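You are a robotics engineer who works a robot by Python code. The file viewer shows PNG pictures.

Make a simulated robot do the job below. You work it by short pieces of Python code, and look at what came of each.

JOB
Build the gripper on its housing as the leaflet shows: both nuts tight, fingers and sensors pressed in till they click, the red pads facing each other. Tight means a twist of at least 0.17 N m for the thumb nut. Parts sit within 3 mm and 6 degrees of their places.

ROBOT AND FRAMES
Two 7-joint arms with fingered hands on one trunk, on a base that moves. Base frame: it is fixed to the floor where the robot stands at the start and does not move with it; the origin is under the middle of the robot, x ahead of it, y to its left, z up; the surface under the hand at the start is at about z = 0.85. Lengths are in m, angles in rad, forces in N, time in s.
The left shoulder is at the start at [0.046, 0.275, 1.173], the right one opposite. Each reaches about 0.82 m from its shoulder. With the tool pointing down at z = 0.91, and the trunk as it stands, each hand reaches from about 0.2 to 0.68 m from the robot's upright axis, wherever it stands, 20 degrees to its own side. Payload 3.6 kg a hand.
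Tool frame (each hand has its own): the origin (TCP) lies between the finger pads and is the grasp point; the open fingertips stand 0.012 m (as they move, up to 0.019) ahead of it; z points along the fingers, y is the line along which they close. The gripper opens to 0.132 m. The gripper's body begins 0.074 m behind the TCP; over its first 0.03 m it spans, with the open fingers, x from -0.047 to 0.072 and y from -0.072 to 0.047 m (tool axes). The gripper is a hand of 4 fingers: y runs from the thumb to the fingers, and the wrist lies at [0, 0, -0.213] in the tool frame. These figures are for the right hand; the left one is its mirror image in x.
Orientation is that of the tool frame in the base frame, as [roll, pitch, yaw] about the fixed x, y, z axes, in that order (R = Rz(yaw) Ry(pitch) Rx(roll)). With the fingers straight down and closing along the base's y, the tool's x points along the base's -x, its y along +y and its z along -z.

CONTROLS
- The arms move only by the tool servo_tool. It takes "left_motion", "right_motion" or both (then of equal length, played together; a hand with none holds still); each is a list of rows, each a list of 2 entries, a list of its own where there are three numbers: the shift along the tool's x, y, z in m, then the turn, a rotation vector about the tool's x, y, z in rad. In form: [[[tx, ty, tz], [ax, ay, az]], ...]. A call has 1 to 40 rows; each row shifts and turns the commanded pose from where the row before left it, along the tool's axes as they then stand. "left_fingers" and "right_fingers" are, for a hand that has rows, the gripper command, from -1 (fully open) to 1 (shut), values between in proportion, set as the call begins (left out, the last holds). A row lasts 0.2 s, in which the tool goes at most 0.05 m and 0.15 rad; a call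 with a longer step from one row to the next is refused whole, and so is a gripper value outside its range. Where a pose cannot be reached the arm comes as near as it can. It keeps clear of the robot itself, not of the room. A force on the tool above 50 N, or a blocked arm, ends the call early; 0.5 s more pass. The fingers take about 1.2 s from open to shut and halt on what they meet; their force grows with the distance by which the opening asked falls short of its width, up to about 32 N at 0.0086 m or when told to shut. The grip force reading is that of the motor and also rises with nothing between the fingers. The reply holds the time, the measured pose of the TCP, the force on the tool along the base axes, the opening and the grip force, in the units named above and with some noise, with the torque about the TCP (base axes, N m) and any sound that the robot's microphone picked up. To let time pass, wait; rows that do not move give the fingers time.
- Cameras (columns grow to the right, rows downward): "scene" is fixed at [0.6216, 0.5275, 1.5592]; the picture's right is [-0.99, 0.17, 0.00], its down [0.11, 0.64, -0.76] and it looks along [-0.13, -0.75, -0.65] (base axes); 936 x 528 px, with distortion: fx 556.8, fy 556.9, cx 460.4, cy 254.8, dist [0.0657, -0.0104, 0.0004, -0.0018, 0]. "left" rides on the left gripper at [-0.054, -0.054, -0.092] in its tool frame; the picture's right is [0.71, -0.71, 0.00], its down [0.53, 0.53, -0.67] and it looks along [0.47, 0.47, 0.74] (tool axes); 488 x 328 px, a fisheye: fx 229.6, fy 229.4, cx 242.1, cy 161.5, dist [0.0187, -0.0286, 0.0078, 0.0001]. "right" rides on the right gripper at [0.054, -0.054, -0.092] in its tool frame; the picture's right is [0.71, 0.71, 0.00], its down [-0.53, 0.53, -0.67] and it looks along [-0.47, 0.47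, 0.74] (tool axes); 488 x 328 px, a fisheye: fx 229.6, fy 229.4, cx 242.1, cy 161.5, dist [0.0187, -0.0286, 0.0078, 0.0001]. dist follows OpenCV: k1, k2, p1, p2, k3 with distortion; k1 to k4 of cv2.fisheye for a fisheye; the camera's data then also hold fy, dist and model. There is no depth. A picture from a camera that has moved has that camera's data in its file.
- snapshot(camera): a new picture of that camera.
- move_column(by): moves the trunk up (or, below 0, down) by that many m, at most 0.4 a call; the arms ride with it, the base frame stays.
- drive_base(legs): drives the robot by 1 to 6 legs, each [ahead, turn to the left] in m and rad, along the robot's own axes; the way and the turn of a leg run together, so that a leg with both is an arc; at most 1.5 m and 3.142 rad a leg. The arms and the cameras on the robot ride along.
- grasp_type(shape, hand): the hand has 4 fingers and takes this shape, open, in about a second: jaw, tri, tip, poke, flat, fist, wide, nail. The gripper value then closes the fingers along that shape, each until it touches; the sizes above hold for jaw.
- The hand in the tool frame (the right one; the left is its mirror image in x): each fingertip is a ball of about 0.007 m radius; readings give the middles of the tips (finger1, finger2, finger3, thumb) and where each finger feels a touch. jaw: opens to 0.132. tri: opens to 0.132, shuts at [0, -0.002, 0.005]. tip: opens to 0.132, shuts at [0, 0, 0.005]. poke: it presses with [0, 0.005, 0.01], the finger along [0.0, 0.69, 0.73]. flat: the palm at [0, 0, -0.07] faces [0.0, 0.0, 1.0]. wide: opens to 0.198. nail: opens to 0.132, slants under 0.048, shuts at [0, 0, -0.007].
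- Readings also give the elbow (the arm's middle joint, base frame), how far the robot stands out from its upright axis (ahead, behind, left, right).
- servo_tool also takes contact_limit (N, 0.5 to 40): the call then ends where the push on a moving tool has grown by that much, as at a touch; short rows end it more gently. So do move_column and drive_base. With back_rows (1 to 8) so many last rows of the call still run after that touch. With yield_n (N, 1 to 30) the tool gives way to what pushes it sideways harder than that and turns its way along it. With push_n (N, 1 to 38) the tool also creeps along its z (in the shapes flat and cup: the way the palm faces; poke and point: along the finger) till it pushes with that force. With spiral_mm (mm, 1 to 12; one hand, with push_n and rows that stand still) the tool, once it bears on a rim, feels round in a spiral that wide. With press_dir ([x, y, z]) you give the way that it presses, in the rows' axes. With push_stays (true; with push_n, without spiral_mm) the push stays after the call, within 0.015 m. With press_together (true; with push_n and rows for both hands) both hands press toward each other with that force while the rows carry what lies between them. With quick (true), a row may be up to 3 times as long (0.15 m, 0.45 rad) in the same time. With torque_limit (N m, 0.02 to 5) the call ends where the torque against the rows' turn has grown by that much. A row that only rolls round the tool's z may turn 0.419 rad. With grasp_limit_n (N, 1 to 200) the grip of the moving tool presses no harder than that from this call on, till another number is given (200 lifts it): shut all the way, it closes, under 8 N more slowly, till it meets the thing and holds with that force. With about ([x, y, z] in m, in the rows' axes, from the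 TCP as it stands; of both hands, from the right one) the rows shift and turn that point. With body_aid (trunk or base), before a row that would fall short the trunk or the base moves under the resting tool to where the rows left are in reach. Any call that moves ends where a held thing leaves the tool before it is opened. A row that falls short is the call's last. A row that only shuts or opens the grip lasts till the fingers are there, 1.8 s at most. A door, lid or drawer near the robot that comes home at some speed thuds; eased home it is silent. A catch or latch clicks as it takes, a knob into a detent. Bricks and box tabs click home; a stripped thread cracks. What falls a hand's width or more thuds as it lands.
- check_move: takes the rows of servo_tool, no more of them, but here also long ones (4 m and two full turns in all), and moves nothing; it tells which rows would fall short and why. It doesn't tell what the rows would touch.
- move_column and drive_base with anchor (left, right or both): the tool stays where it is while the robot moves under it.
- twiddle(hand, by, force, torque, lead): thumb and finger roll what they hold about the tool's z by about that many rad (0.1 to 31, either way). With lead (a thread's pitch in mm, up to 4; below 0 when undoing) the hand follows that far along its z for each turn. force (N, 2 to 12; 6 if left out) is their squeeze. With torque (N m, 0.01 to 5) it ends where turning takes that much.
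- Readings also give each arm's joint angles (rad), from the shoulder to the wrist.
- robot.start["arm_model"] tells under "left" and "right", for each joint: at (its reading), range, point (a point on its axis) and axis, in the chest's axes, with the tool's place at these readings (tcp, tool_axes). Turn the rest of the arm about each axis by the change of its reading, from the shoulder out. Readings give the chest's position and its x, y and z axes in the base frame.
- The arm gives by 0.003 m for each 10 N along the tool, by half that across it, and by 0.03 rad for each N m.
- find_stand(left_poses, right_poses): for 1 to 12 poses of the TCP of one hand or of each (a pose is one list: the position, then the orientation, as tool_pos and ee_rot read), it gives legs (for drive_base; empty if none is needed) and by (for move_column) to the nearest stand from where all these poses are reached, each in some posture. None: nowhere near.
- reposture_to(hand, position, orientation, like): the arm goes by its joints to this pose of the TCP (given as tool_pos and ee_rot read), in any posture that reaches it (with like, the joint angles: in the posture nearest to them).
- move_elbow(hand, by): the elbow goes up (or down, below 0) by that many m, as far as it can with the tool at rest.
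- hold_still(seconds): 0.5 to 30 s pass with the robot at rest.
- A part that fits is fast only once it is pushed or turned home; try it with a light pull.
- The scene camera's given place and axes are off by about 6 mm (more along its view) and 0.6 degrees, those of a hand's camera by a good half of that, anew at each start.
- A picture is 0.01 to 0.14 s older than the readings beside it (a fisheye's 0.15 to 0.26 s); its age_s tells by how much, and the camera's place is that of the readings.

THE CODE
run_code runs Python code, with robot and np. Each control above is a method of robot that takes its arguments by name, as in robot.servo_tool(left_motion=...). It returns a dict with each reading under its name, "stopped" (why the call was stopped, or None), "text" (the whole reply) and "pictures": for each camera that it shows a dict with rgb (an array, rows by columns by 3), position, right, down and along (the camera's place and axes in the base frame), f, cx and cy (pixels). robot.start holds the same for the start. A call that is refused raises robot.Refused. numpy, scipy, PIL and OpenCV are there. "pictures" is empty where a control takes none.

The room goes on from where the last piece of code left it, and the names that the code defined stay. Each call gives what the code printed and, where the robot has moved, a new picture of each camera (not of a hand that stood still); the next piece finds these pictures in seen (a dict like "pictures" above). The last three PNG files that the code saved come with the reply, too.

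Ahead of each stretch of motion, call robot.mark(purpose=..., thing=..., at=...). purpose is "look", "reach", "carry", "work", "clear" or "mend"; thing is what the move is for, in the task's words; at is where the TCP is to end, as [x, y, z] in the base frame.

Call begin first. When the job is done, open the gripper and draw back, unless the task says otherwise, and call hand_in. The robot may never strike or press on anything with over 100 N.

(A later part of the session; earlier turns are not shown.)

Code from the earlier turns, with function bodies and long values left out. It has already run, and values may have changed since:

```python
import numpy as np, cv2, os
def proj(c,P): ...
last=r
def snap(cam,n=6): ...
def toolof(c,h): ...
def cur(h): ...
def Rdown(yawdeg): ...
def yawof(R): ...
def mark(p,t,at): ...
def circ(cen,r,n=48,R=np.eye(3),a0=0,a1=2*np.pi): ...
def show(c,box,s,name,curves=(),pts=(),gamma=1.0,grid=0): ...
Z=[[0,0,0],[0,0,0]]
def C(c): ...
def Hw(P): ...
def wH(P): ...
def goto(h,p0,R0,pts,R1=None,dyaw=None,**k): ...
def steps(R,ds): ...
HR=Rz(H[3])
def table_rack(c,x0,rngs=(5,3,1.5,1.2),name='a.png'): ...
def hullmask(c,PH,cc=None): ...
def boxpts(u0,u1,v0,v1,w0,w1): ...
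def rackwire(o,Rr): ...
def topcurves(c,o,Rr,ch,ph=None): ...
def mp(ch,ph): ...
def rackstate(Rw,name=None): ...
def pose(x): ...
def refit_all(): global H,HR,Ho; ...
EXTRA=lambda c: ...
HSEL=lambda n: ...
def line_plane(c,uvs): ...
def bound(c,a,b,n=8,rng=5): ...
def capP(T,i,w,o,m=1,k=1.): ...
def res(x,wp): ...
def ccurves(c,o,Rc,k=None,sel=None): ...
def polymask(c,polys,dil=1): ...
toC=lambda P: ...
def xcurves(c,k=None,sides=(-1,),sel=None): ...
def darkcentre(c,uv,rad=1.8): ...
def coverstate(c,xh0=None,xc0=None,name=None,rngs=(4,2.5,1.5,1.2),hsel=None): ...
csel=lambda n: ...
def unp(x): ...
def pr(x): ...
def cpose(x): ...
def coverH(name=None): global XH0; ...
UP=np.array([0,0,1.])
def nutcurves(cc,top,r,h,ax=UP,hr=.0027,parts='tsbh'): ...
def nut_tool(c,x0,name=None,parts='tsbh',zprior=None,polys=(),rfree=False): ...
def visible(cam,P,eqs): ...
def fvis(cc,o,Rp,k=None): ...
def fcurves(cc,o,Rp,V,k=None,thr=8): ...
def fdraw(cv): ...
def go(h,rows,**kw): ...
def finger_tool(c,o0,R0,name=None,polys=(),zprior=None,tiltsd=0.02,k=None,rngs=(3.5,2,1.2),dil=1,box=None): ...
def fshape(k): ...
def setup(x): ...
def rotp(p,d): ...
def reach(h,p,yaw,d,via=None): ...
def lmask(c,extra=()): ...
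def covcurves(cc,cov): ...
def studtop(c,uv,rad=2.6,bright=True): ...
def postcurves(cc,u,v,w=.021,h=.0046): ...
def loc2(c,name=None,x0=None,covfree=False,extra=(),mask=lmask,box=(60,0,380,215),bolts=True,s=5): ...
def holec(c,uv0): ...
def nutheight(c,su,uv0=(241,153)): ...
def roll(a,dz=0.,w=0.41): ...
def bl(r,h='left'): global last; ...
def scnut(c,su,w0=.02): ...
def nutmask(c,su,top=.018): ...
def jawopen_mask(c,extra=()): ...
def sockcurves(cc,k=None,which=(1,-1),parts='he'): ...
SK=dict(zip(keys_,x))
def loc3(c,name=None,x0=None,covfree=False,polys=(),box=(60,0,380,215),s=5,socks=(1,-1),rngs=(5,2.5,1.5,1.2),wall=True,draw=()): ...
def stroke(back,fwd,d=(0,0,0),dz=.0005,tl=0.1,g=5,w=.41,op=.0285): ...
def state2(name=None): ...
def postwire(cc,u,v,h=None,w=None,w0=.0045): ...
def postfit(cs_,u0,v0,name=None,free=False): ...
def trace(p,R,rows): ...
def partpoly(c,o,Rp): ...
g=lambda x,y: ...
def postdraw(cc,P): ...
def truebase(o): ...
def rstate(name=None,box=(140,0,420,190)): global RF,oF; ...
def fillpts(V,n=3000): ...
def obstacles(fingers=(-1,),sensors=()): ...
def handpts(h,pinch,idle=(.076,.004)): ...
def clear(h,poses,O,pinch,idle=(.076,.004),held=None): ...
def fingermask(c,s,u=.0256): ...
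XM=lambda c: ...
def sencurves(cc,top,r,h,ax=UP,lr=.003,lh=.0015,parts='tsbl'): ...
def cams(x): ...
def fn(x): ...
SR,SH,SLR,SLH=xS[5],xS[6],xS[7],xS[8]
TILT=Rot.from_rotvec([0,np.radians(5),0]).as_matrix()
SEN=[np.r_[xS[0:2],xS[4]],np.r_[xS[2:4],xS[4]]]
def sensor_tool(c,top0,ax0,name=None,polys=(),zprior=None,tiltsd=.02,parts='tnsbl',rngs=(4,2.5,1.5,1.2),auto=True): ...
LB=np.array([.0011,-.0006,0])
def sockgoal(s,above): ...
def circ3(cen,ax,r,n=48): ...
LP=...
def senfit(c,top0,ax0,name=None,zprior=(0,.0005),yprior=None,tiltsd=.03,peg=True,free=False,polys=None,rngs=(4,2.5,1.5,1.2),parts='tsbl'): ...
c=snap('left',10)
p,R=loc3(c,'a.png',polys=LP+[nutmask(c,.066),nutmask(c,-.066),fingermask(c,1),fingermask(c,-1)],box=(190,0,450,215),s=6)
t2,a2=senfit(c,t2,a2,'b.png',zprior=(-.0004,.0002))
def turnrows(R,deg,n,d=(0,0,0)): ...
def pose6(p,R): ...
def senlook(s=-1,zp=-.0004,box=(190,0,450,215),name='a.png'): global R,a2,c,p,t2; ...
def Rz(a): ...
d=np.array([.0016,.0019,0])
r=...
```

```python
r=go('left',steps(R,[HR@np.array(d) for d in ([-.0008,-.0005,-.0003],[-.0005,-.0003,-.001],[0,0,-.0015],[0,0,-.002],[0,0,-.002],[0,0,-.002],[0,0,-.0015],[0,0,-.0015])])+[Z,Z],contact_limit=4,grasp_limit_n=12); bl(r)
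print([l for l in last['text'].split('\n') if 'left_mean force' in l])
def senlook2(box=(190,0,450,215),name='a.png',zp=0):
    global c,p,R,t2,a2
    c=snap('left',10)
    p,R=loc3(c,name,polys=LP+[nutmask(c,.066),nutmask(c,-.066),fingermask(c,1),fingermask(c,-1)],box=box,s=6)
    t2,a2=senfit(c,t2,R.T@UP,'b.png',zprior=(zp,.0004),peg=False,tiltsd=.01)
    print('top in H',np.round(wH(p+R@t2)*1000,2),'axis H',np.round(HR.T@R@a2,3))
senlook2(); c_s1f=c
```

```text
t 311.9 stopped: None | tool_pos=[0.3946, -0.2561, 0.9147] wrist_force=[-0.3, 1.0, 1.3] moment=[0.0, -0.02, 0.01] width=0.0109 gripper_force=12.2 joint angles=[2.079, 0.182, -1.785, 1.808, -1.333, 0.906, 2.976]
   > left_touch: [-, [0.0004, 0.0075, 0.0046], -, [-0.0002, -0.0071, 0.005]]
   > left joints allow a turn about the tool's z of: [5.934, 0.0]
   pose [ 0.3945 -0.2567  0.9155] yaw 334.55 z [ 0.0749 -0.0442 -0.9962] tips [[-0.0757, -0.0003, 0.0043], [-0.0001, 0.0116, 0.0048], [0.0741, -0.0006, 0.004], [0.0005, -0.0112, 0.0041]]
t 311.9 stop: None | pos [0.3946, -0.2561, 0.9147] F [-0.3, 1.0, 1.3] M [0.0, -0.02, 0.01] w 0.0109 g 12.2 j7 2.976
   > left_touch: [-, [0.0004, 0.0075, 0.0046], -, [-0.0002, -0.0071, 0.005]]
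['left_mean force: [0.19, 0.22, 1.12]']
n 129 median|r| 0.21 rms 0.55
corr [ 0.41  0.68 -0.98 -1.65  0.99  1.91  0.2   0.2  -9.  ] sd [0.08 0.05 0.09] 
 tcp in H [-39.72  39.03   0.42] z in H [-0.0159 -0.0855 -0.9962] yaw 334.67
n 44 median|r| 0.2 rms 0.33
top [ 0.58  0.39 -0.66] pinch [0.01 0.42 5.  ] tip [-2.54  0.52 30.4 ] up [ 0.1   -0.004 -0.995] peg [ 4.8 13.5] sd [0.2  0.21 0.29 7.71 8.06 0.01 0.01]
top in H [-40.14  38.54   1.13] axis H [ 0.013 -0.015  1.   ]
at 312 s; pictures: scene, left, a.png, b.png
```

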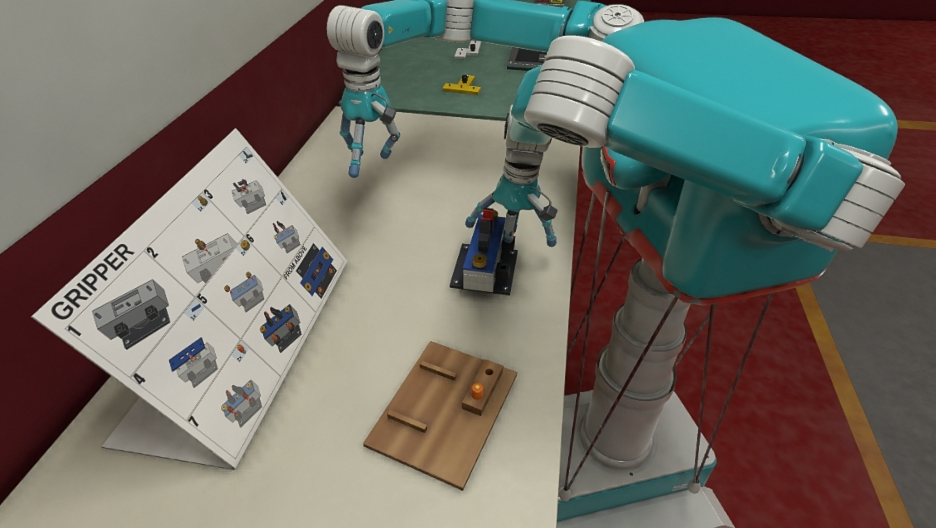

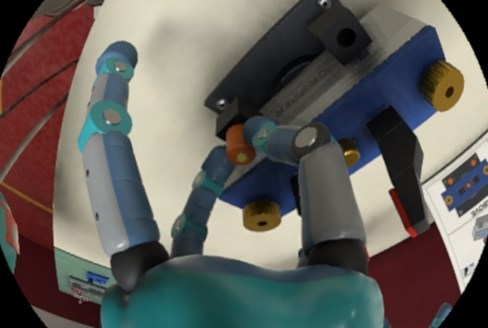

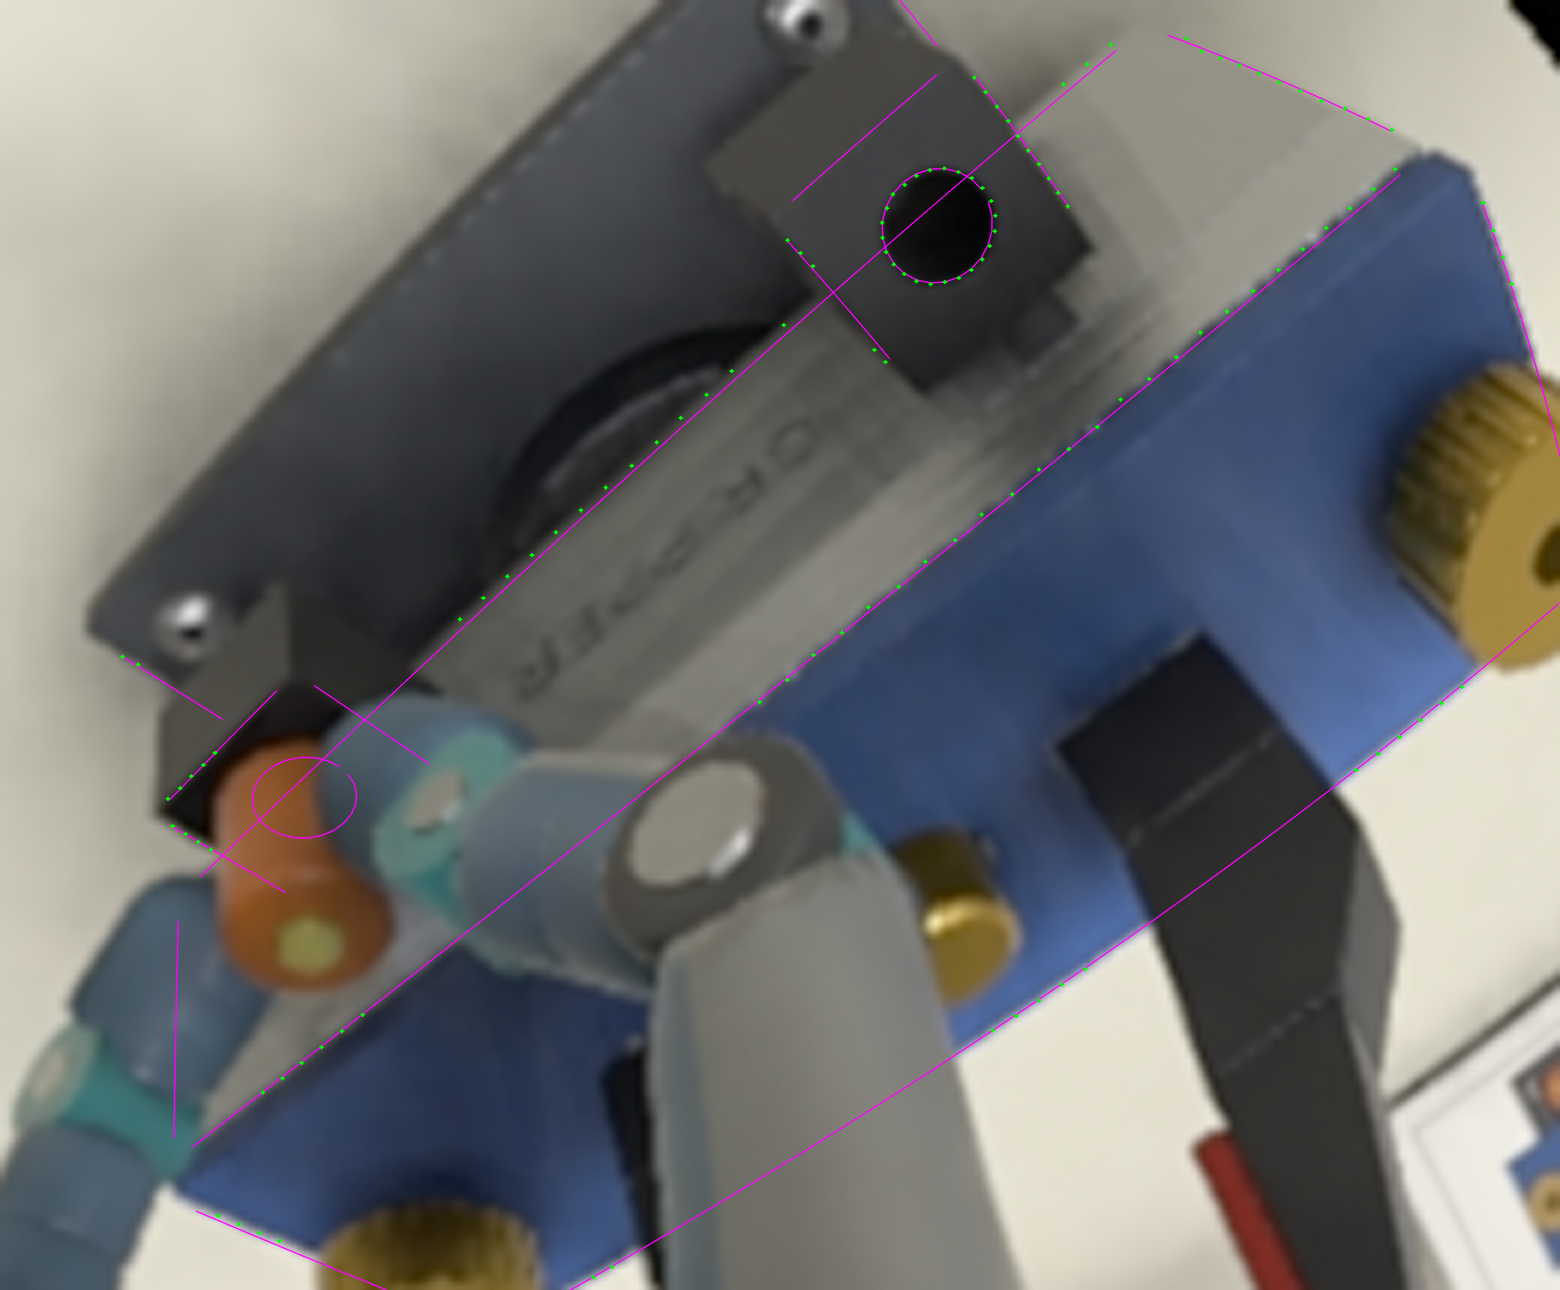

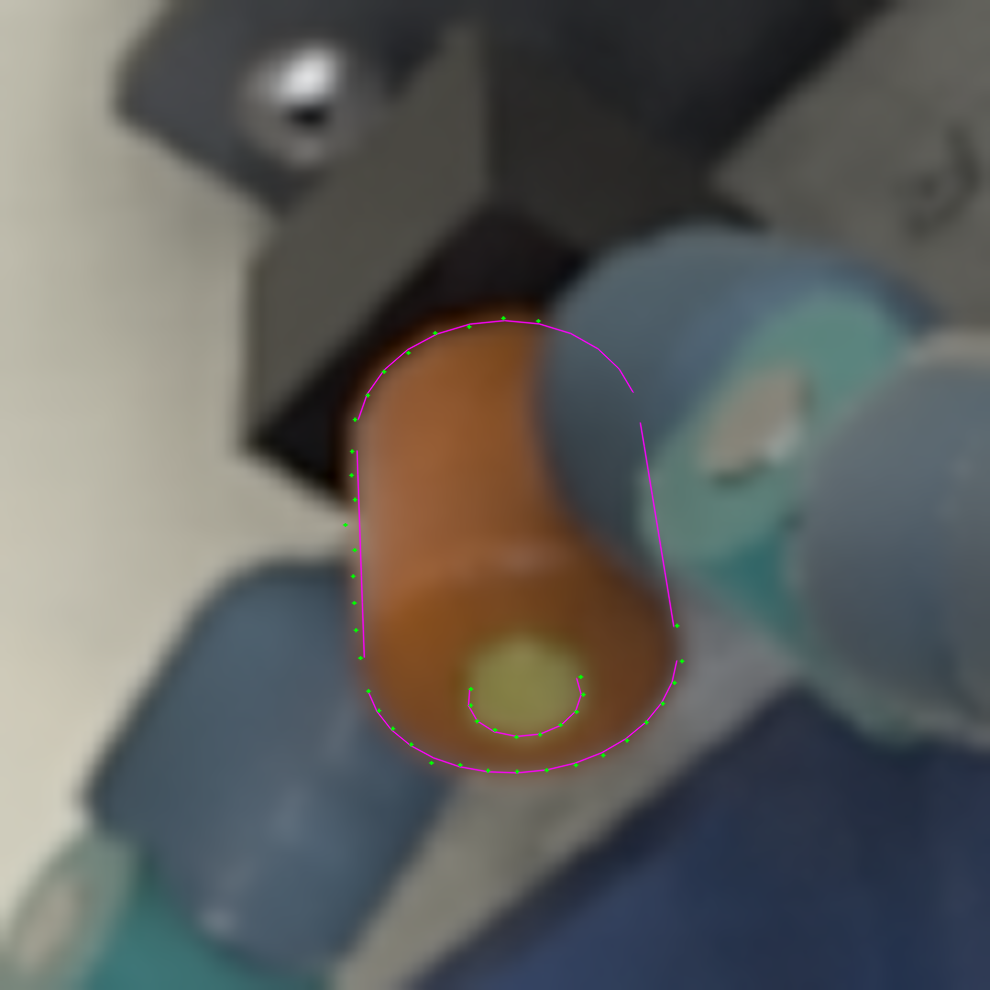

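```python
mark('work','sensor',sockgoal(-1,0))
r=go('left',steps(R,[HR@np.array(d) for d in ([0,-.0002,-.001],[0,-.0002,-.001],[0,0,-.001],[0,0,-.001])])+[Z,Z],contact_limit=7,grasp_limit_n=14)
if r: bl(r); print([l for l in last['text'].split('\n') if 'left_mean force' in l])
```

```text
t 313.3 stopped: None | tool_pos=[0.3945, -0.2581, 0.9128] wrist_force=[0.5, 2.5, 6.4] moment=[0.04, 0.01, 0.0] width=0.011 gripper_force=13.7 joint angles=[2.077, 0.178, -1.787, 1.805, -1.337, 0.904, 2.978]
   > left_touch: [-, [-0.0006, 0.0077, 0.0056], -, [0.0, -0.0076, 0.0055]]
   > left joints allow a turn about the tool's z of: [5.934, 0.0]
   > heard: snap
   pose [ 0.3945 -0.2575  0.9137] yaw 334.78 z [ 0.0756 -0.0444 -0.9962] tips [[-0.0757, -0.0003, 0.0043], [-0.0001, 0.0116, 0.0048], [0.0741, -0.0006, 0.004], [0.0005, -0.0112, 0.0041]]
t 313.3 stop: None | pos [0.3945, -0.2581, 0.9128] F [0.5, 2.5, 6.4] M [0.04, 0.01, 0.0] w 0.011 g 13.7 j7 2.978
   > left_touch: [-, [-0.0006, 0.0077, 0.0056], -, [0.0, -0.0076, 0.0055]]
   > heard: snap
['left_mean force: [0.18, 2.3, 6.81]']
at 313 s; pictures: scene
```

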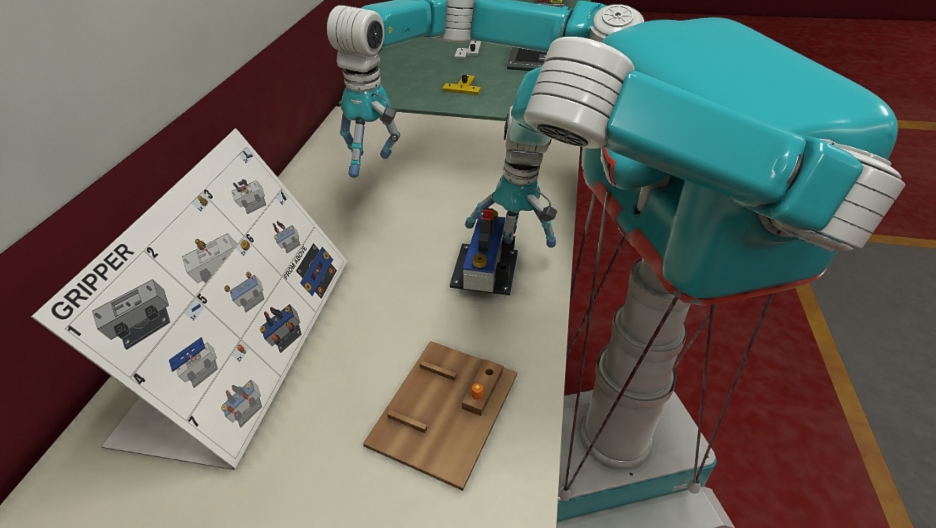

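```python
mark('work','sensor',sockgoal(-1,0.001))
r=go('left',steps(R,[[0,0,.0015],[0,0,.0015],[0,0,.001]])+[Z,Z,Z])
if r: bl(r); print([l for l in last['text'].split('\n') if 'left_mean force' in l])
senlook2(name=None); c_s1g=c
```

```text
t 314.6 stopped: None | tool_pos=[0.3942, -0.2576, 0.9153] wrist_force=[0.6, 1.5, -0.4] moment=[0.02, 0.0, -0.02] width=0.0108 gripper_force=14.5 joint angles=[2.077, 0.178, -1.785, 1.805, -1.333, 0.906, 2.976]
   > left_touch: [-, [-0.0001, 0.0079, 0.0052], -, [0.0001, -0.0087, 0.005]]
   > left joints allow a turn about the tool's z of: [5.934, 0.0]
   pose [ 0.3947 -0.2571  0.9136] yaw 334.66 z [ 0.0762 -0.0425 -0.9962] tips [[-0.0757, -0.0003, 0.0043], [-0.0001, 0.0116, 0.0048], [0.0741, -0.0006, 0.004], [0.0005, -0.0112, 0.0041]]
t 314.6 stop: None | pos [0.3942, -0.2576, 0.9153] F [0.6, 1.5, -0.4] M [0.02, 0.0, -0.02] w 0.0108 g 14.5 j7 2.976
   > left_touch: [-, [-0.0001, 0.0079, 0.0052], -, [0.0001, -0.0087, 0.005]]
['left_mean force: [0.66, 1.63, 0.52]']
n 135 median|r| 0.21 rms 0.55
corr [ 0.45  0.83 -0.2  -1.1   1.12  0.89  0.2   0.2  -9.  ] sd [0.08 0.05 0.09] 
 tcp in H [-39.84  38.66  -0.78] z in H [-0.0134 -0.0858 -0.9962] yaw 334.72
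n 44 median|r| 0.17 rms 0.41
top [ 0.52 -0.07 -0.76] pinch [-0.04 -0.04  5.  ] tip [-2.53  0.1  30.31] up [ 0.098 -0.005 -0.995] peg [ 4.8 13.5] sd [0.19 0.2  0.28 7.7  8.22 0.01 0.01]
top in H [-39.81  38.2    0.03] axis H [ 0.012 -0.012  1.   ]
at 315 s; pictures: scene, b.png
```

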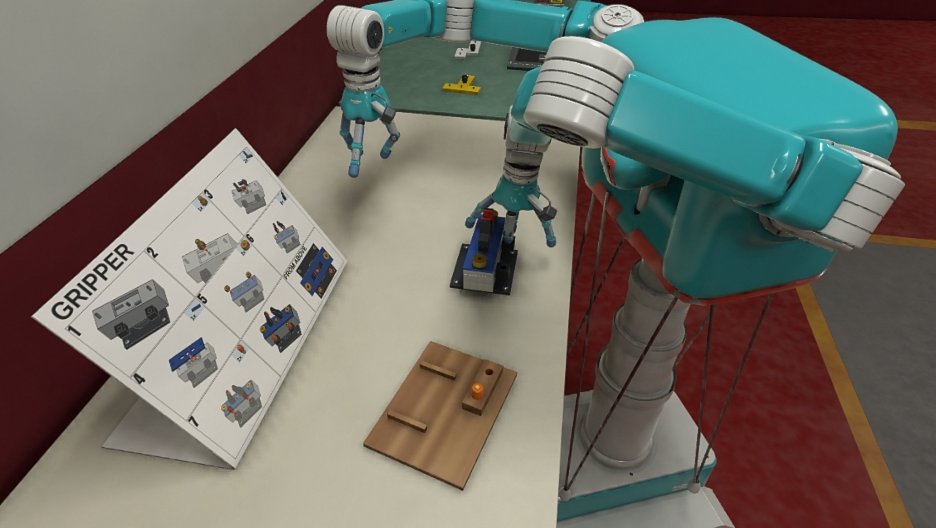

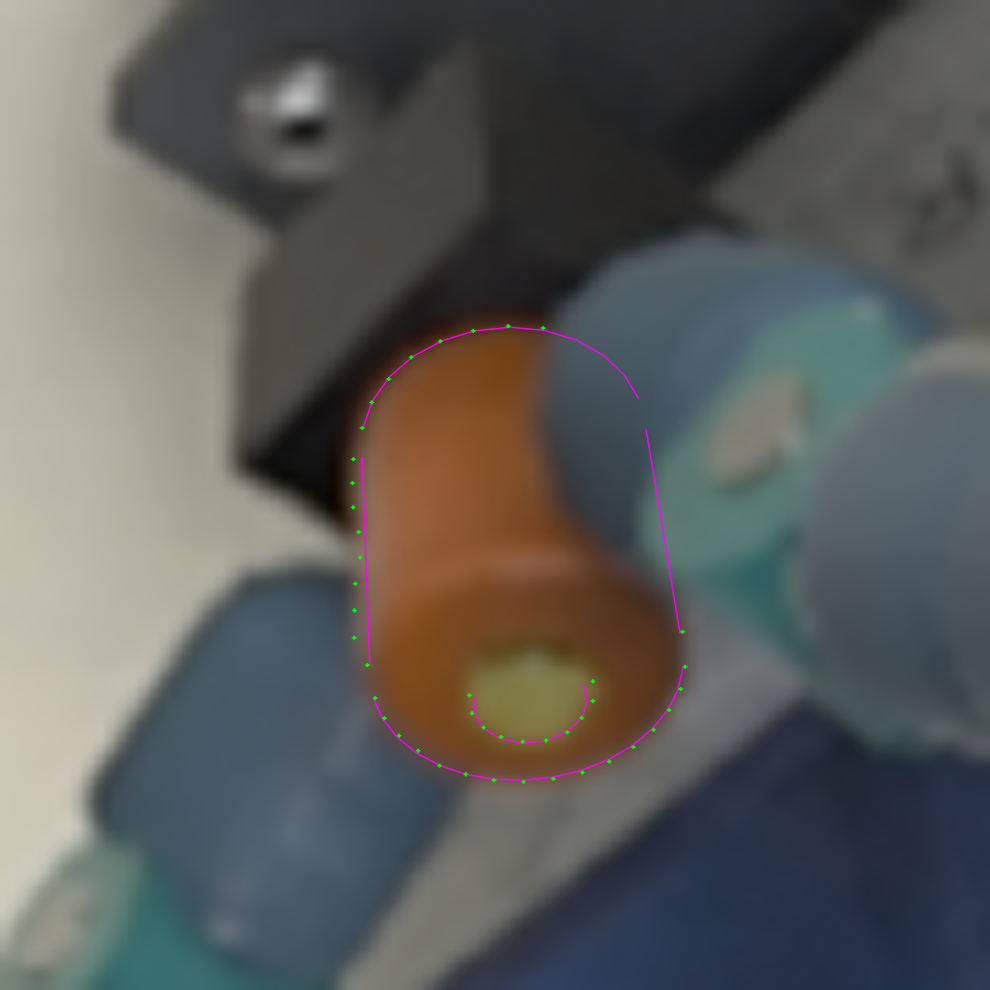

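```python
r=go('left',steps(R,[[0,0,.001],[0,0,.0008],[0,0,.0005]])+[Z,Z,Z])
if r: bl(r); print([l for l in last['text'].split('\n') if 'left_mean force' in l])
senlook2(name=None); c_s1h=c
```

```text
t 315.9 stopped: None | tool_pos=[0.3953, -0.2565, 0.9166] wrist_force=[-0.9, 0.6, -7.6] moment=[-0.05, -0.03, -0.02] width=0.0102 gripper_force=14.1 joint angles=[2.077, 0.182, -1.784, 1.806, -1.332, 0.908, 2.972]
   > left_touch: [-, [-0.0005, 0.0076, 0.0048], -, [-0.0005, -0.0073, 0.0049]]
   > left joints allow a turn about the tool's z of: [5.934, 0.0]
   pose [ 0.3958 -0.2561  0.9157] yaw 334.67 z [ 0.0742 -0.0445 -0.9963] tips [[-0.0757, -0.0003, 0.0043], [-0.0001, 0.0116, 0.0048], [0.0741, -0.0006, 0.004], [0.0005, -0.0112, 0.0041]]
t 315.9 stop: None | pos [0.3953, -0.2565, 0.9166] F [-0.9, 0.6, -7.6] M [-0.05, -0.03, -0.02] w 0.0102 g 14.1 j7 2.972
   > left_touch: [-, [-0.0005, 0.0076, 0.0048], -, [-0.0005, -0.0073, 0.0049]]
['left_mean force: [-1.79, -0.17, -6.28]']
n 131 median|r| 0.23 rms 0.57
corr [-0.23 -0.12 -1.42 -0.97  0.71  0.66  0.2   0.2  -9.  ] sd [0.08 0.05 0.09] 
 tcp in H [-39.62  38.29   0.19] z in H [-0.0158 -0.0849 -0.9963] yaw 334.71
n 42 median|r| 0.19 rms 0.25
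top [-0.19 -0.24 -0.47] pinch [-0.72 -0.22  5.  ] tip [-3.22 -0.12 30.6 ] up [ 0.097 -0.004 -0.995] peg [ 4.8 13.5] sd [0.19 0.2  0.29 7.54 7.99 0.01 0.01]
top in H [-39.36  38.5    0.64] axis H [ 0.013 -0.012  1.   ]
at 316 s; pictures: scene, b.png
```

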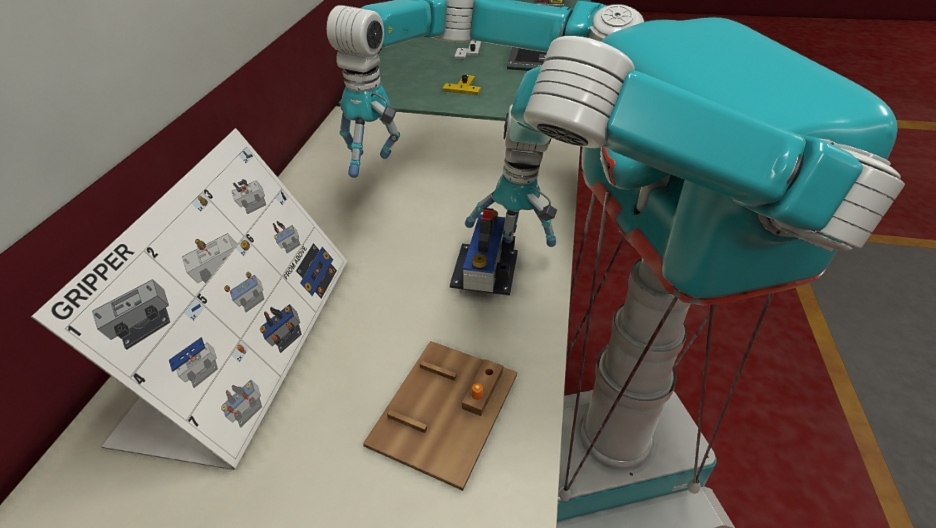

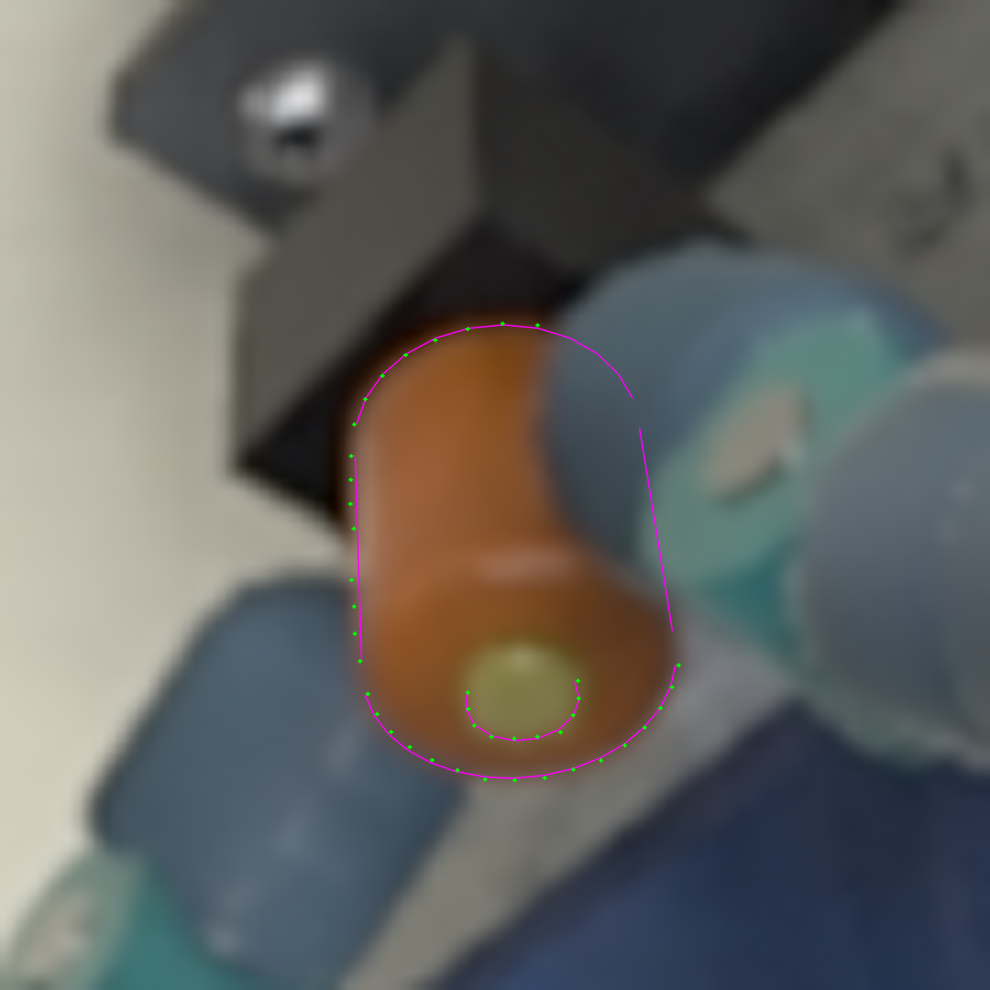

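```python
mark('clear','sensor',p+[0,0,.08])
r=go('left',steps(R,[[0,0,-.001],[0,0,-.001]]),grasp_limit_n=5); bl(r)
r=go('left',[Z,Z,Z],w=.028); bl(r)
print(SEN, LB, TILT)
```

```text
t 316.8 stopped: None | tool_pos=[0.3953, -0.2564, 0.9168] wrist_force=[-0.2, -0.9, -3.5] moment=[0.01, 0.0, 0.0] width=0.0103 gripper_force=5.5 joint angles=[2.079, 0.182, -1.784, 1.806, -1.332, 0.908, 2.974]
   > left_touch: [-, [0.0001, 0.0078, 0.0055], -, [-0.0004, -0.0068, 0.0052]]
   > left joints allow a turn about the tool's z of: [5.934, 0.0]
   pose [ 0.3957 -0.2561  0.9159] yaw 334.67 z [ 0.075  -0.0445 -0.9962] tips [[-0.0757, -0.0003, 0.0043], [-0.0006, 0.0135, 0.0057], [0.0741, -0.0006, 0.004], [0.0, -0.0117, 0.0049]]
t 316.8 stop: None | pos [0.3953, -0.2564, 0.9168] F [-0.2, -0.9, -3.5] M [0.01, 0.0, 0.0] w 0.0103 g 5.5 j7 2.974
   > left_touch: [-, [0.0001, 0.0078, 0.0055], -, [-0.0004, -0.0068, 0.0052]]
t 318.7 stopped: None | tool_pos=[0.3952, -0.2563, 0.9165] wrist_force=[0.0, 0.1, 0.3] moment=[-0.03, 0.0, -0.04] width=0.0259 gripper_force=0.0 joint angles=[2.079, 0.182, -1.785, 1.806, -1.333, 0.908, 2.974]
   > left joints allow a turn about the tool's z of: [5.934, 0.0]
   pose [ 0.3956 -0.256   0.9156] yaw 334.68 z [ 0.0751 -0.0444 -0.9962] tips [[-0.096, -0.0005, -0.0094], [-0.0001, 0.0212, 0.0062], [0.0963, -0.0003, -0.0099], [-0.0003, -0.0208, 0.0062]]
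t 318.7 stop: None | pos [0.3952, -0.2563, 0.9165] F [0.0, 0.1, 0.3] M [-0.03, 0.0, -0.04] w 0.0259 g 0.0 j7 2.974
[array([0.5182, 0.054 , 0.8906]), array([0.4926, 0.0173, 0.8906])] [ 0.0011 -0.0006  0.    ] [[ 0.9962  0.      0.0872]
 [ 0.      1.      0.    ]
 [-0.0872  0.      0.9962]]
at 319 s; pictures: scene, left
```

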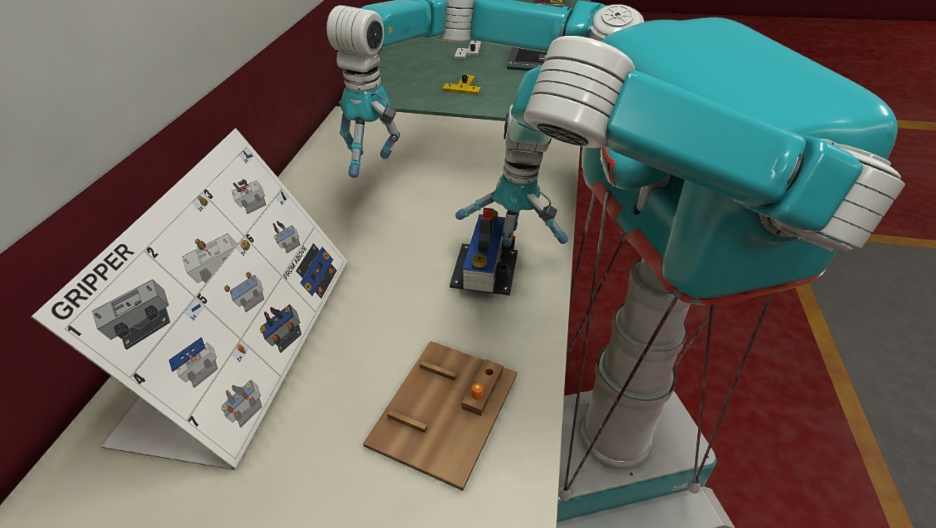

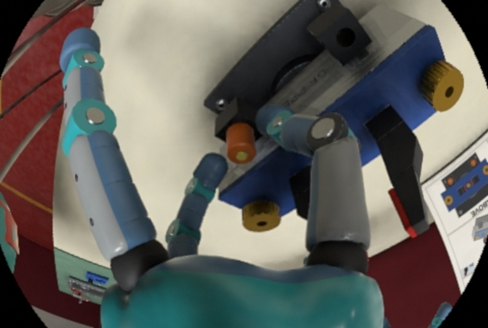

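```python
O3=obstacles((1,-1),(-1,))
for yw in (334,336,338.8,341,343):
    R2=Rdown(yw)@TILT
    pe=Hw([SK['u'],SK['v'],SK['w']])+UP*SH-R2@np.array([.0005,0,0])
    print(yw,end=' '); clear('left',[(pe+[0,0,dz],R2) for dz in (0,.008,.016)],O3,.012)
p0,R0=cur('left'); p0=p.copy() 
YW=339.
R1=Rdown(YW)@TILT
G2=SEN[0]-UP*.0045-R1@np.array([0,0,.005])
print('grasp',G2, np.round(wH(G2)*1000,1))
h0=wH(p0)
pts=[Hw([h0[0],h0[1]+.002,.088]),Hw([.06,.044,.088]),G2+[0,0,.075],G2+[0,0,.022]]
```

```text
334 idle1/housing -1.0@0  idle1/finger1 -0.7@0  pinch-1/housing 1.7@1  pinch1/housing 4.0@0  pinch-1/sock1 4.1@0  pinch1/sock1 4.1@0  palm/finger1 13.9@0
336 idle1/housing -0.8@0  idle1/finger1 0.2@0  pinch-1/housing 2.2@1  pinch1/housing 3.6@0  pinch-1/sock1 4.0@0  pinch1/sock1 4.1@0  palm/finger1 13.4@0
338.8 idle1/housing -0.8@0  idle1/finger1 1.6@0  pinch-1/housing 2.9@1  pinch1/housing 2.9@0  pinch-1/sock1 4.0@0  pinch1/sock1 4.1@0  palm/finger1 12.8@0
341 idle1/housing -0.8@0  pinch1/housing 2.3@0  idle1/finger1 2.9@0  pinch-1/housing 3.4@1  pinch-1/sock1 4.0@0  pinch1/sock1 4.1@0  idle1/nut1 12.3@0
343 idle1/housing -1.0@0  pinch1/housing 1.8@0  pinch-1/housing 3.9@1  pinch-1/sock1 4.0@0  pinch1/sock1 4.1@0  idle1/finger1 4.1@0  idle1/nut1 10.9@0
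grasp [0.5178 0.0542 0.8911] [294.   36.6 -23.1]
at 319 s; pictures: none, as the robot has not moved
```

```python
YW=342.
R1=Rdown(YW)@TILT
G2=SEN[0]-UP*.0045-R1@np.array([0,0,.005])
pts=[Hw([h0[0],h0[1]+.002,.098]),Hw([.075,.044,.098]),G2+[0,0,.085],G2+[0,0,.022]]
rows=goto('left',p0,R0,pts,R1,turn=(.25,.85),vmax=.035)
tr=trace(p0,R0,rows); print(len(rows))
for q,Q in tr[::2]+[tr[-1]]: print(np.round(wH(q)*1000,1),round(yawof(Q),1))
clear('left',tr,O3,.021,idle=(.096,-.0095))
print(robot.check_move(left_motion=rows)['text'].split('\n')[0])
```

```text
16
[-39.6  38.6  13.9] 334.7
[-39.1  39.8  75.5] 334.7
[17.8 42.1 98. ] 335.3
[86.2 43.4 95.7] 337.1
[153.8  41.3  85. ] 338.8
[221.4  39.   73.9] 340.6
[286.3  36.8  55.9] 342.0
[293.9  36.6   8.7] 342.0
[293.9  36.6  -1.1] 342.0
pinch-1/housing 2.5@0  pinch1/housing 5.7@0  pinch1/sensor-1 7.0@0  pinch-1/sensor-1 7.3@0  idle1/finger-1 15.9@0  pinch1/nut-1 18.7@0  pinch-1/finger-1 19.2@0
every row is in reach
at 319 s; pictures: scene
```

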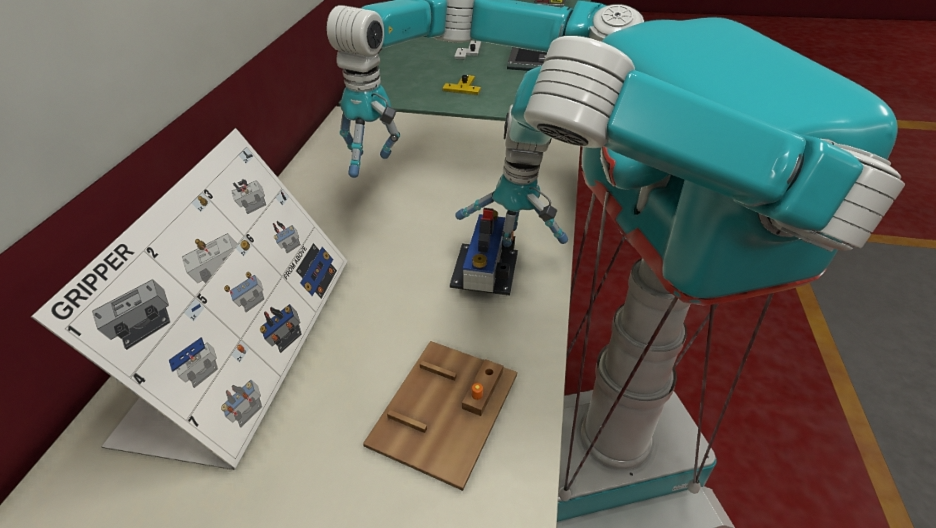

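```python
ds=[HR@np.array(d) for d in ([0,.0008,.005],[0,.001,.009],[0,.0005,.013])]
first=steps(R0,ds); pa=p0+np.sum(ds,0)
pts[0]=Hw([h0[0],h0[1]+.003,.098])
rows=goto('left',pa,R0,pts,R1,turn=(.2,.85),vmax=.035)
clear('left',trace(p0,R0,first+rows),O3,.021,idle=(.096,-.0095))
mark('reach','sensor',G2)
r=go('left',first+rows+[Z,Z])
if r: bl(r)
```

```text
pinch-1/housing 1.9@0  pinch1/housing 5.1@0  pinch1/sensor-1 6.1@0  pinch-1/sensor-1 6.5@0  pinch-1/sock-1 12.8@0  pinch1/sock-1 12.9@0  idle1/finger-1 13.6@0
t 322.8 stopped: None | tool_pos=[0.5174, 0.0555, 0.9134] wrist_force=[-0.7, 0.4, -0.3] moment=[0.0, 0.03, -0.03] width=0.0259 gripper_force=0.1 joint angles=[1.817, 1.052, -1.958, 1.974, -1.461, 0.958, 2.377]
   > left joints allow a turn about the tool's z of: [5.236, -0.873]
   pose [0.5175 0.0548 0.9154] yaw 342.03 z [ 0.0826 -0.0223 -0.9963] tips [[-0.096, -0.0005, -0.0094], [-0.0001, 0.0212, 0.0062], [0.0967, -0.0002, -0.0088], [-0.0003, -0.0208, 0.0062]]
t 322.8 stop: None | pos [0.5174, 0.0555, 0.9134] F [-0.7, 0.4, -0.3] M [0.0, 0.03, -0.03] w 0.0259 g 0.1 j7 2.377
at 323 s; pictures: scene, left
```

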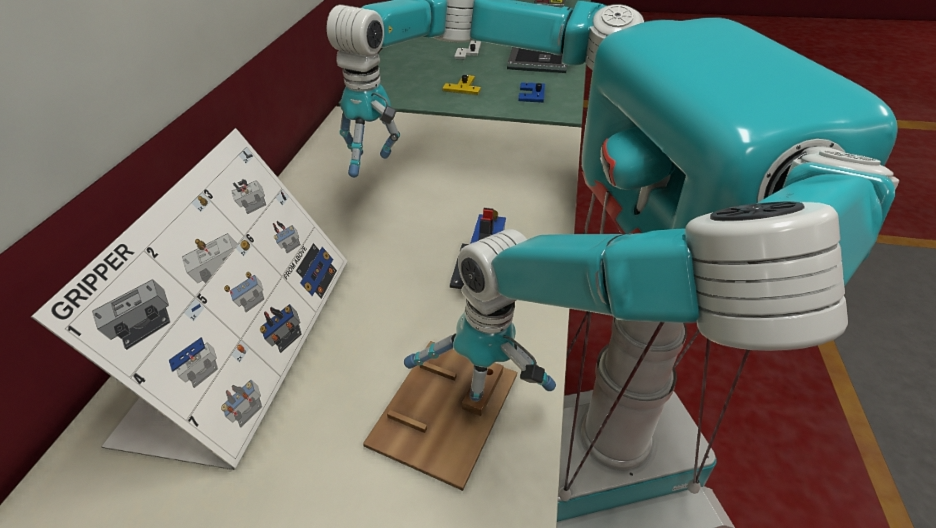

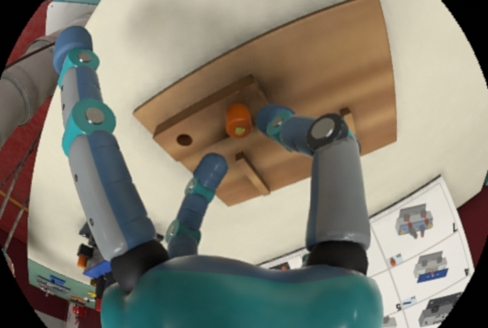

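```python
c=snap('left',10); c_s2a=c
pp,RR=toolof(c,'left'); t0=RR.T@(SEN[0]-pp); print(np.round(t0*1000,1), pp)
for zs in (.0003,.003):
    t3,a3=senfit(c,t0,RR.T@UP,'b.png',zprior=(t0[2],zs),peg=False,tiltsd=.002,polys=[[(254,112),(262,104),(300,104),(300,160),(256,130)]])
    print('world',np.round(pp+RR@t3,4),'offset',np.round(RR@t3*1000,2))
```

```text
[-1.2  0.6 24.8] [0.5175 0.0548 0.9154]
n 56 median|r| 0.24 rms 0.54
top [-0.43  1.49 24.47] pinch [1.24 1.41 5.  ] tip [-3.09  1.61 55.57] up [ 0.085 -0.004 -0.996] peg [ 4.8 13.5] sd [0.12 0.13 0.25 1.96 1.96 0.01 0.01]
world [0.5186 0.0529 0.891 ] offset [  1.16  -1.83 -24.42]
n 56 median|r| 0.31 rms 0.49
top [-0.88  1.01 23.45] pinch [0.69 0.94 5.  ] tip [-3.53  1.14 54.55] up [ 0.085 -0.004 -0.996] peg [ 4.8 13.5] sd [0.21 0.23 0.46 1.97 1.97 0.01 0.01]
world [0.5183 0.0536 0.892 ] offset [  0.79  -1.22 -23.44]
at 323 s; pictures: b.png
```

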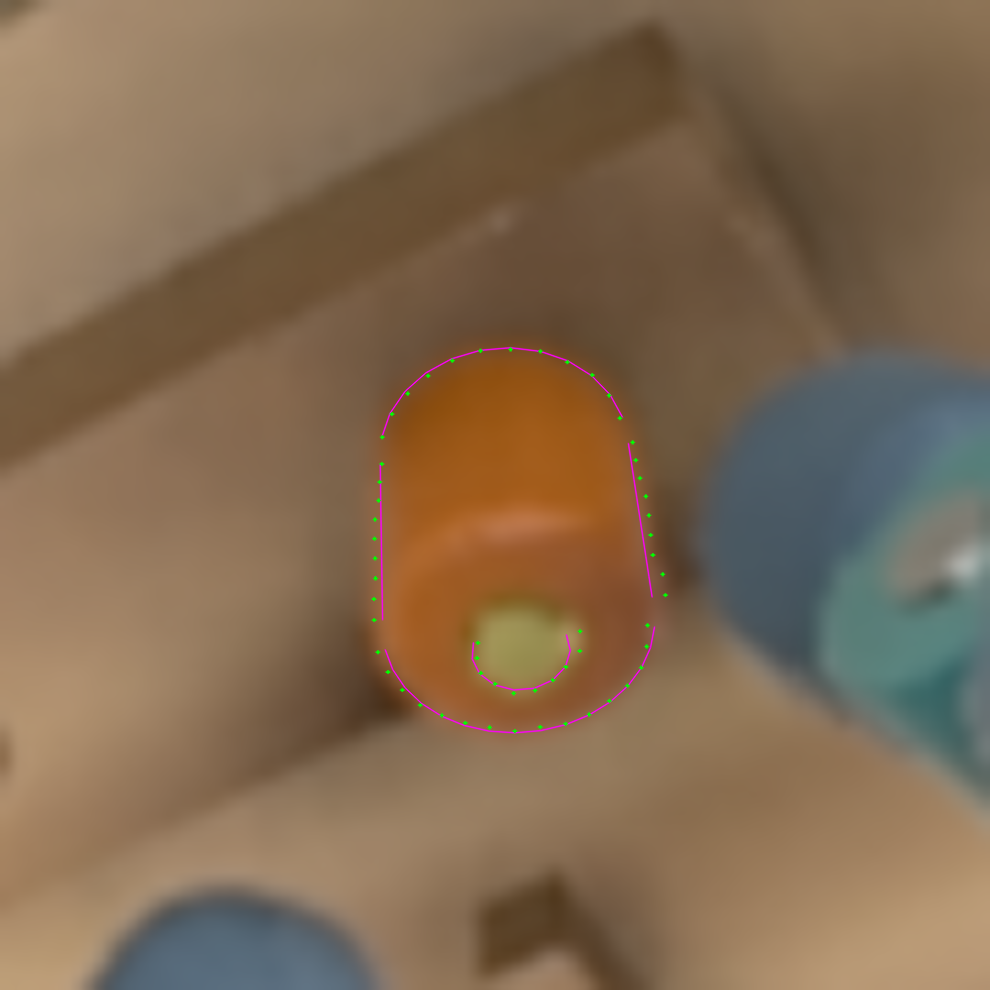

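```python
d=np.array([.0006,-.0013,-.0232])
mark('reach','sensor',pp+d)
r=go('left',steps(RR,[d*np.array([a,a,b]) for a,b in ((.5,.2),(.35,.21),(.15,.21),(0,.2),(0,.12),(0,.06))])+[Z,Z],contact_limit=3); bl(r)
c=snap('left',10); c_s2b=c
pp,RR=toolof(c,'left'); t0=RR.T@(SEN[0]-pp); print(np.round(t0*1000,1), pp)
for zs in (.0003,.003):
    t3,a3=senfit(c,t0,RR.T@UP,'b.png',zprior=(t0[2],zs),peg=False,tiltsd=.002,polys=[[(254,112),(262,104),(300,104),(300,160),(256,135)]])
```

```text
t 324.6 stopped: None | tool_pos=[0.5166, 0.0529, 0.892] wrist_force=[0.5, -0.6, -0.7] moment=[0.01, 0.02, 0.01] width=0.0259 gripper_force=0.0 joint angles=[1.775, 1.021, -1.972, 1.963, -1.511, 0.925, 2.409]
   > left joints allow a turn about the tool's z of: [5.411, -0.524]
   pose [0.5173 0.0524 0.8916] yaw 342.18 z [ 0.0832 -0.0244 -0.9962] tips [[-0.096, -0.0005, -0.0094], [-0.0001, 0.0212, 0.0062], [0.0967, -0.0002, -0.0088], [-0.0003, -0.0208, 0.0062]]
t 324.6 stop: None | pos [0.5166, 0.0529, 0.892] F [0.5, -0.6, -0.7] M [0.01, 0.02, 0.01] w 0.0259 g 0.0 j7 2.409
[ 0.2 -1.8  1. ] [0.5173 0.0524 0.8916]
n 54 median|r| 0.29 rms 0.55
top [ 0.06 -1.37  1.12] pinch [-0.28 -1.36  5.  ] tip [-2.62 -1.3  32.22] up [ 0.086 -0.002 -0.996] peg [ 4.8 13.5] sd [0.14 0.15 0.23 1.96 1.96 0.01 0.01]
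n 55 median|r| 0.27 rms 0.57
top [ 0.17 -1.27  1.3 ] pinch [-0.15 -1.26  5.  ] tip [-2.52 -1.2  32.4 ] up [ 0.086 -0.002 -0.996] peg [ 4.8 13.5] sd [0.21 0.22 0.36 1.97 1.96 0.01 0.01]
at 325 s; pictures: scene, left, b.png
```

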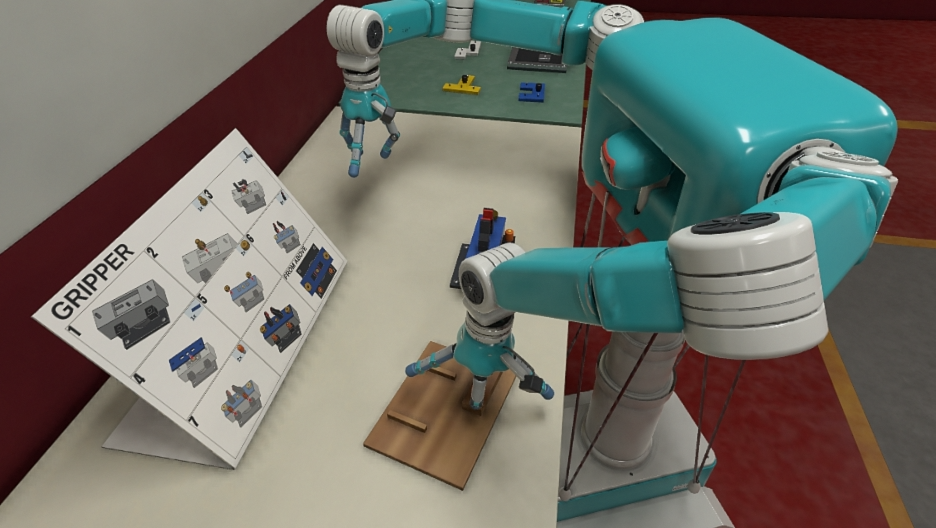

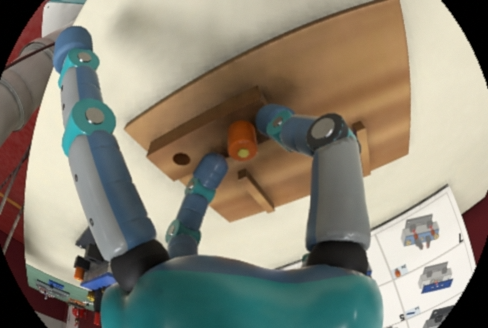

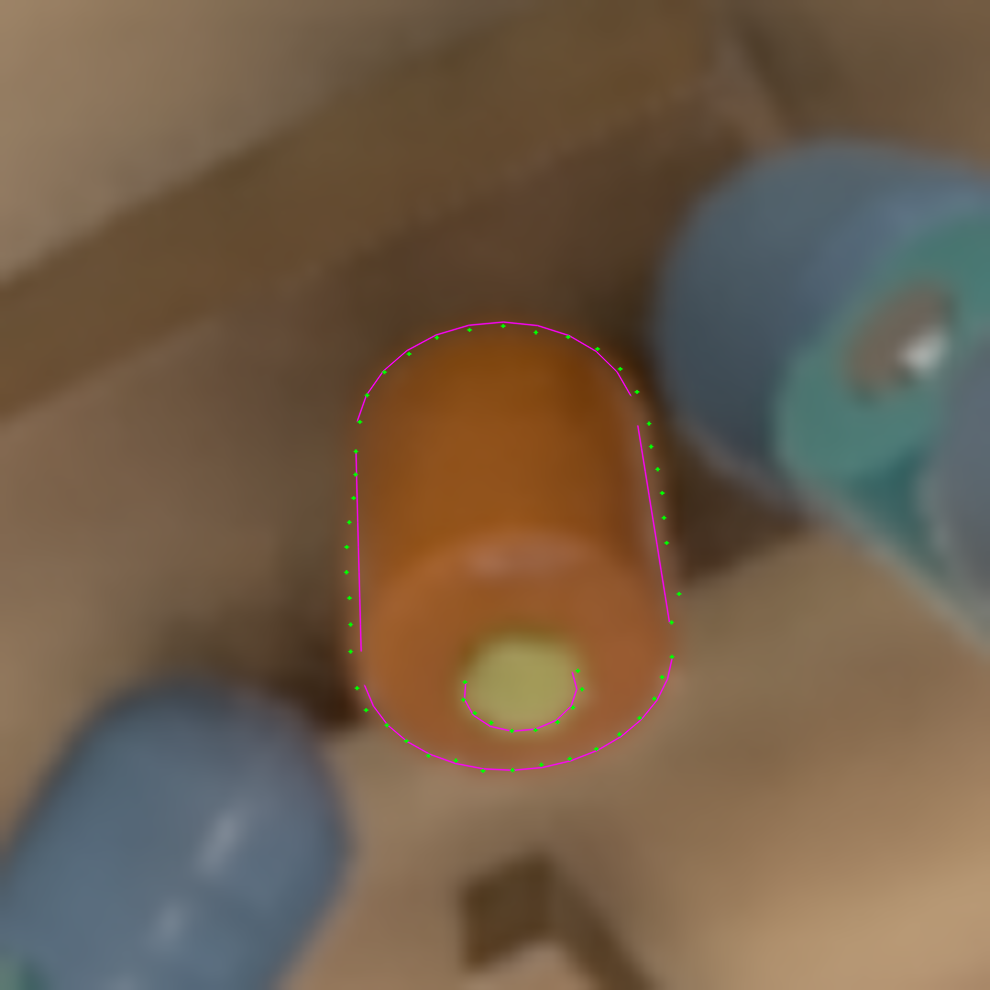

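```python
mark('reach','sensor',pp+RR@np.array([0,-.001,.0006]))
r=go('left',[[[-.0001,-.001,.0006],[0,0,0]]]+[Z]*6,f=1,grasp_limit_n=7); bl(r)
c=snap('left',10); c_s2c=c
pp,RR=toolof(c,'left'); t0=RR.T@(SEN[0]-pp); print(np.round(t0*1000,1), pp)
t3,a3=senfit(c,t0,RR.T@UP,'b.png',zprior=(.0005,.0005),peg=False,tiltsd=.01)
```

```text
t 326.5 stopped: None | tool_pos=[0.5163, 0.0547, 0.8914] wrist_force=[0.0, 0.2, 0.0] moment=[0.0, -0.04, -0.02] width=0.0123 gripper_force=6.9 joint angles=[1.772, 1.023, -1.972, 1.962, -1.515, 0.922, 2.409]
   > left_touch: [-, [0.0015, 0.0083, 0.005], -, [0.0009, -0.0077, 0.005]]
   > left joints allow a turn about the tool's z of: [5.411, -0.524]
   pose [0.5173 0.0536 0.8911] yaw 342.10 z [ 0.0837 -0.022  -0.9962] tips [[-0.0833, 0.0006, 0.0], [0.0, 0.0121, 0.0051], [0.0837, 0.0003, 0.0002], [0.0003, -0.0118, 0.0052]]
t 326.5 stop: None | pos [0.5163, 0.0547, 0.8914] F [0.0, 0.2, 0.0] M [0.0, -0.04, -0.02] w 0.0123 g 6.9 j7 2.409
   > left_touch: [-, [0.0015, 0.0083, 0.005], -, [0.0009, -0.0077, 0.005]]
[ 0.7 -0.6  0.5] [0.5173 0.0536 0.8911]
n 42 median|r| 0.16 rms 0.32
top [1.58 0.38 0.21] pinch [1.14 0.45 5.  ] tip [-1.24  0.83 31.29] up [ 0.09  -0.015 -0.996] peg [ 4.8 13.5] sd [0.22 0.23 0.32 7.81 7.87 0.01 0.01]
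at 326 s; pictures: scene, left, b.png
```

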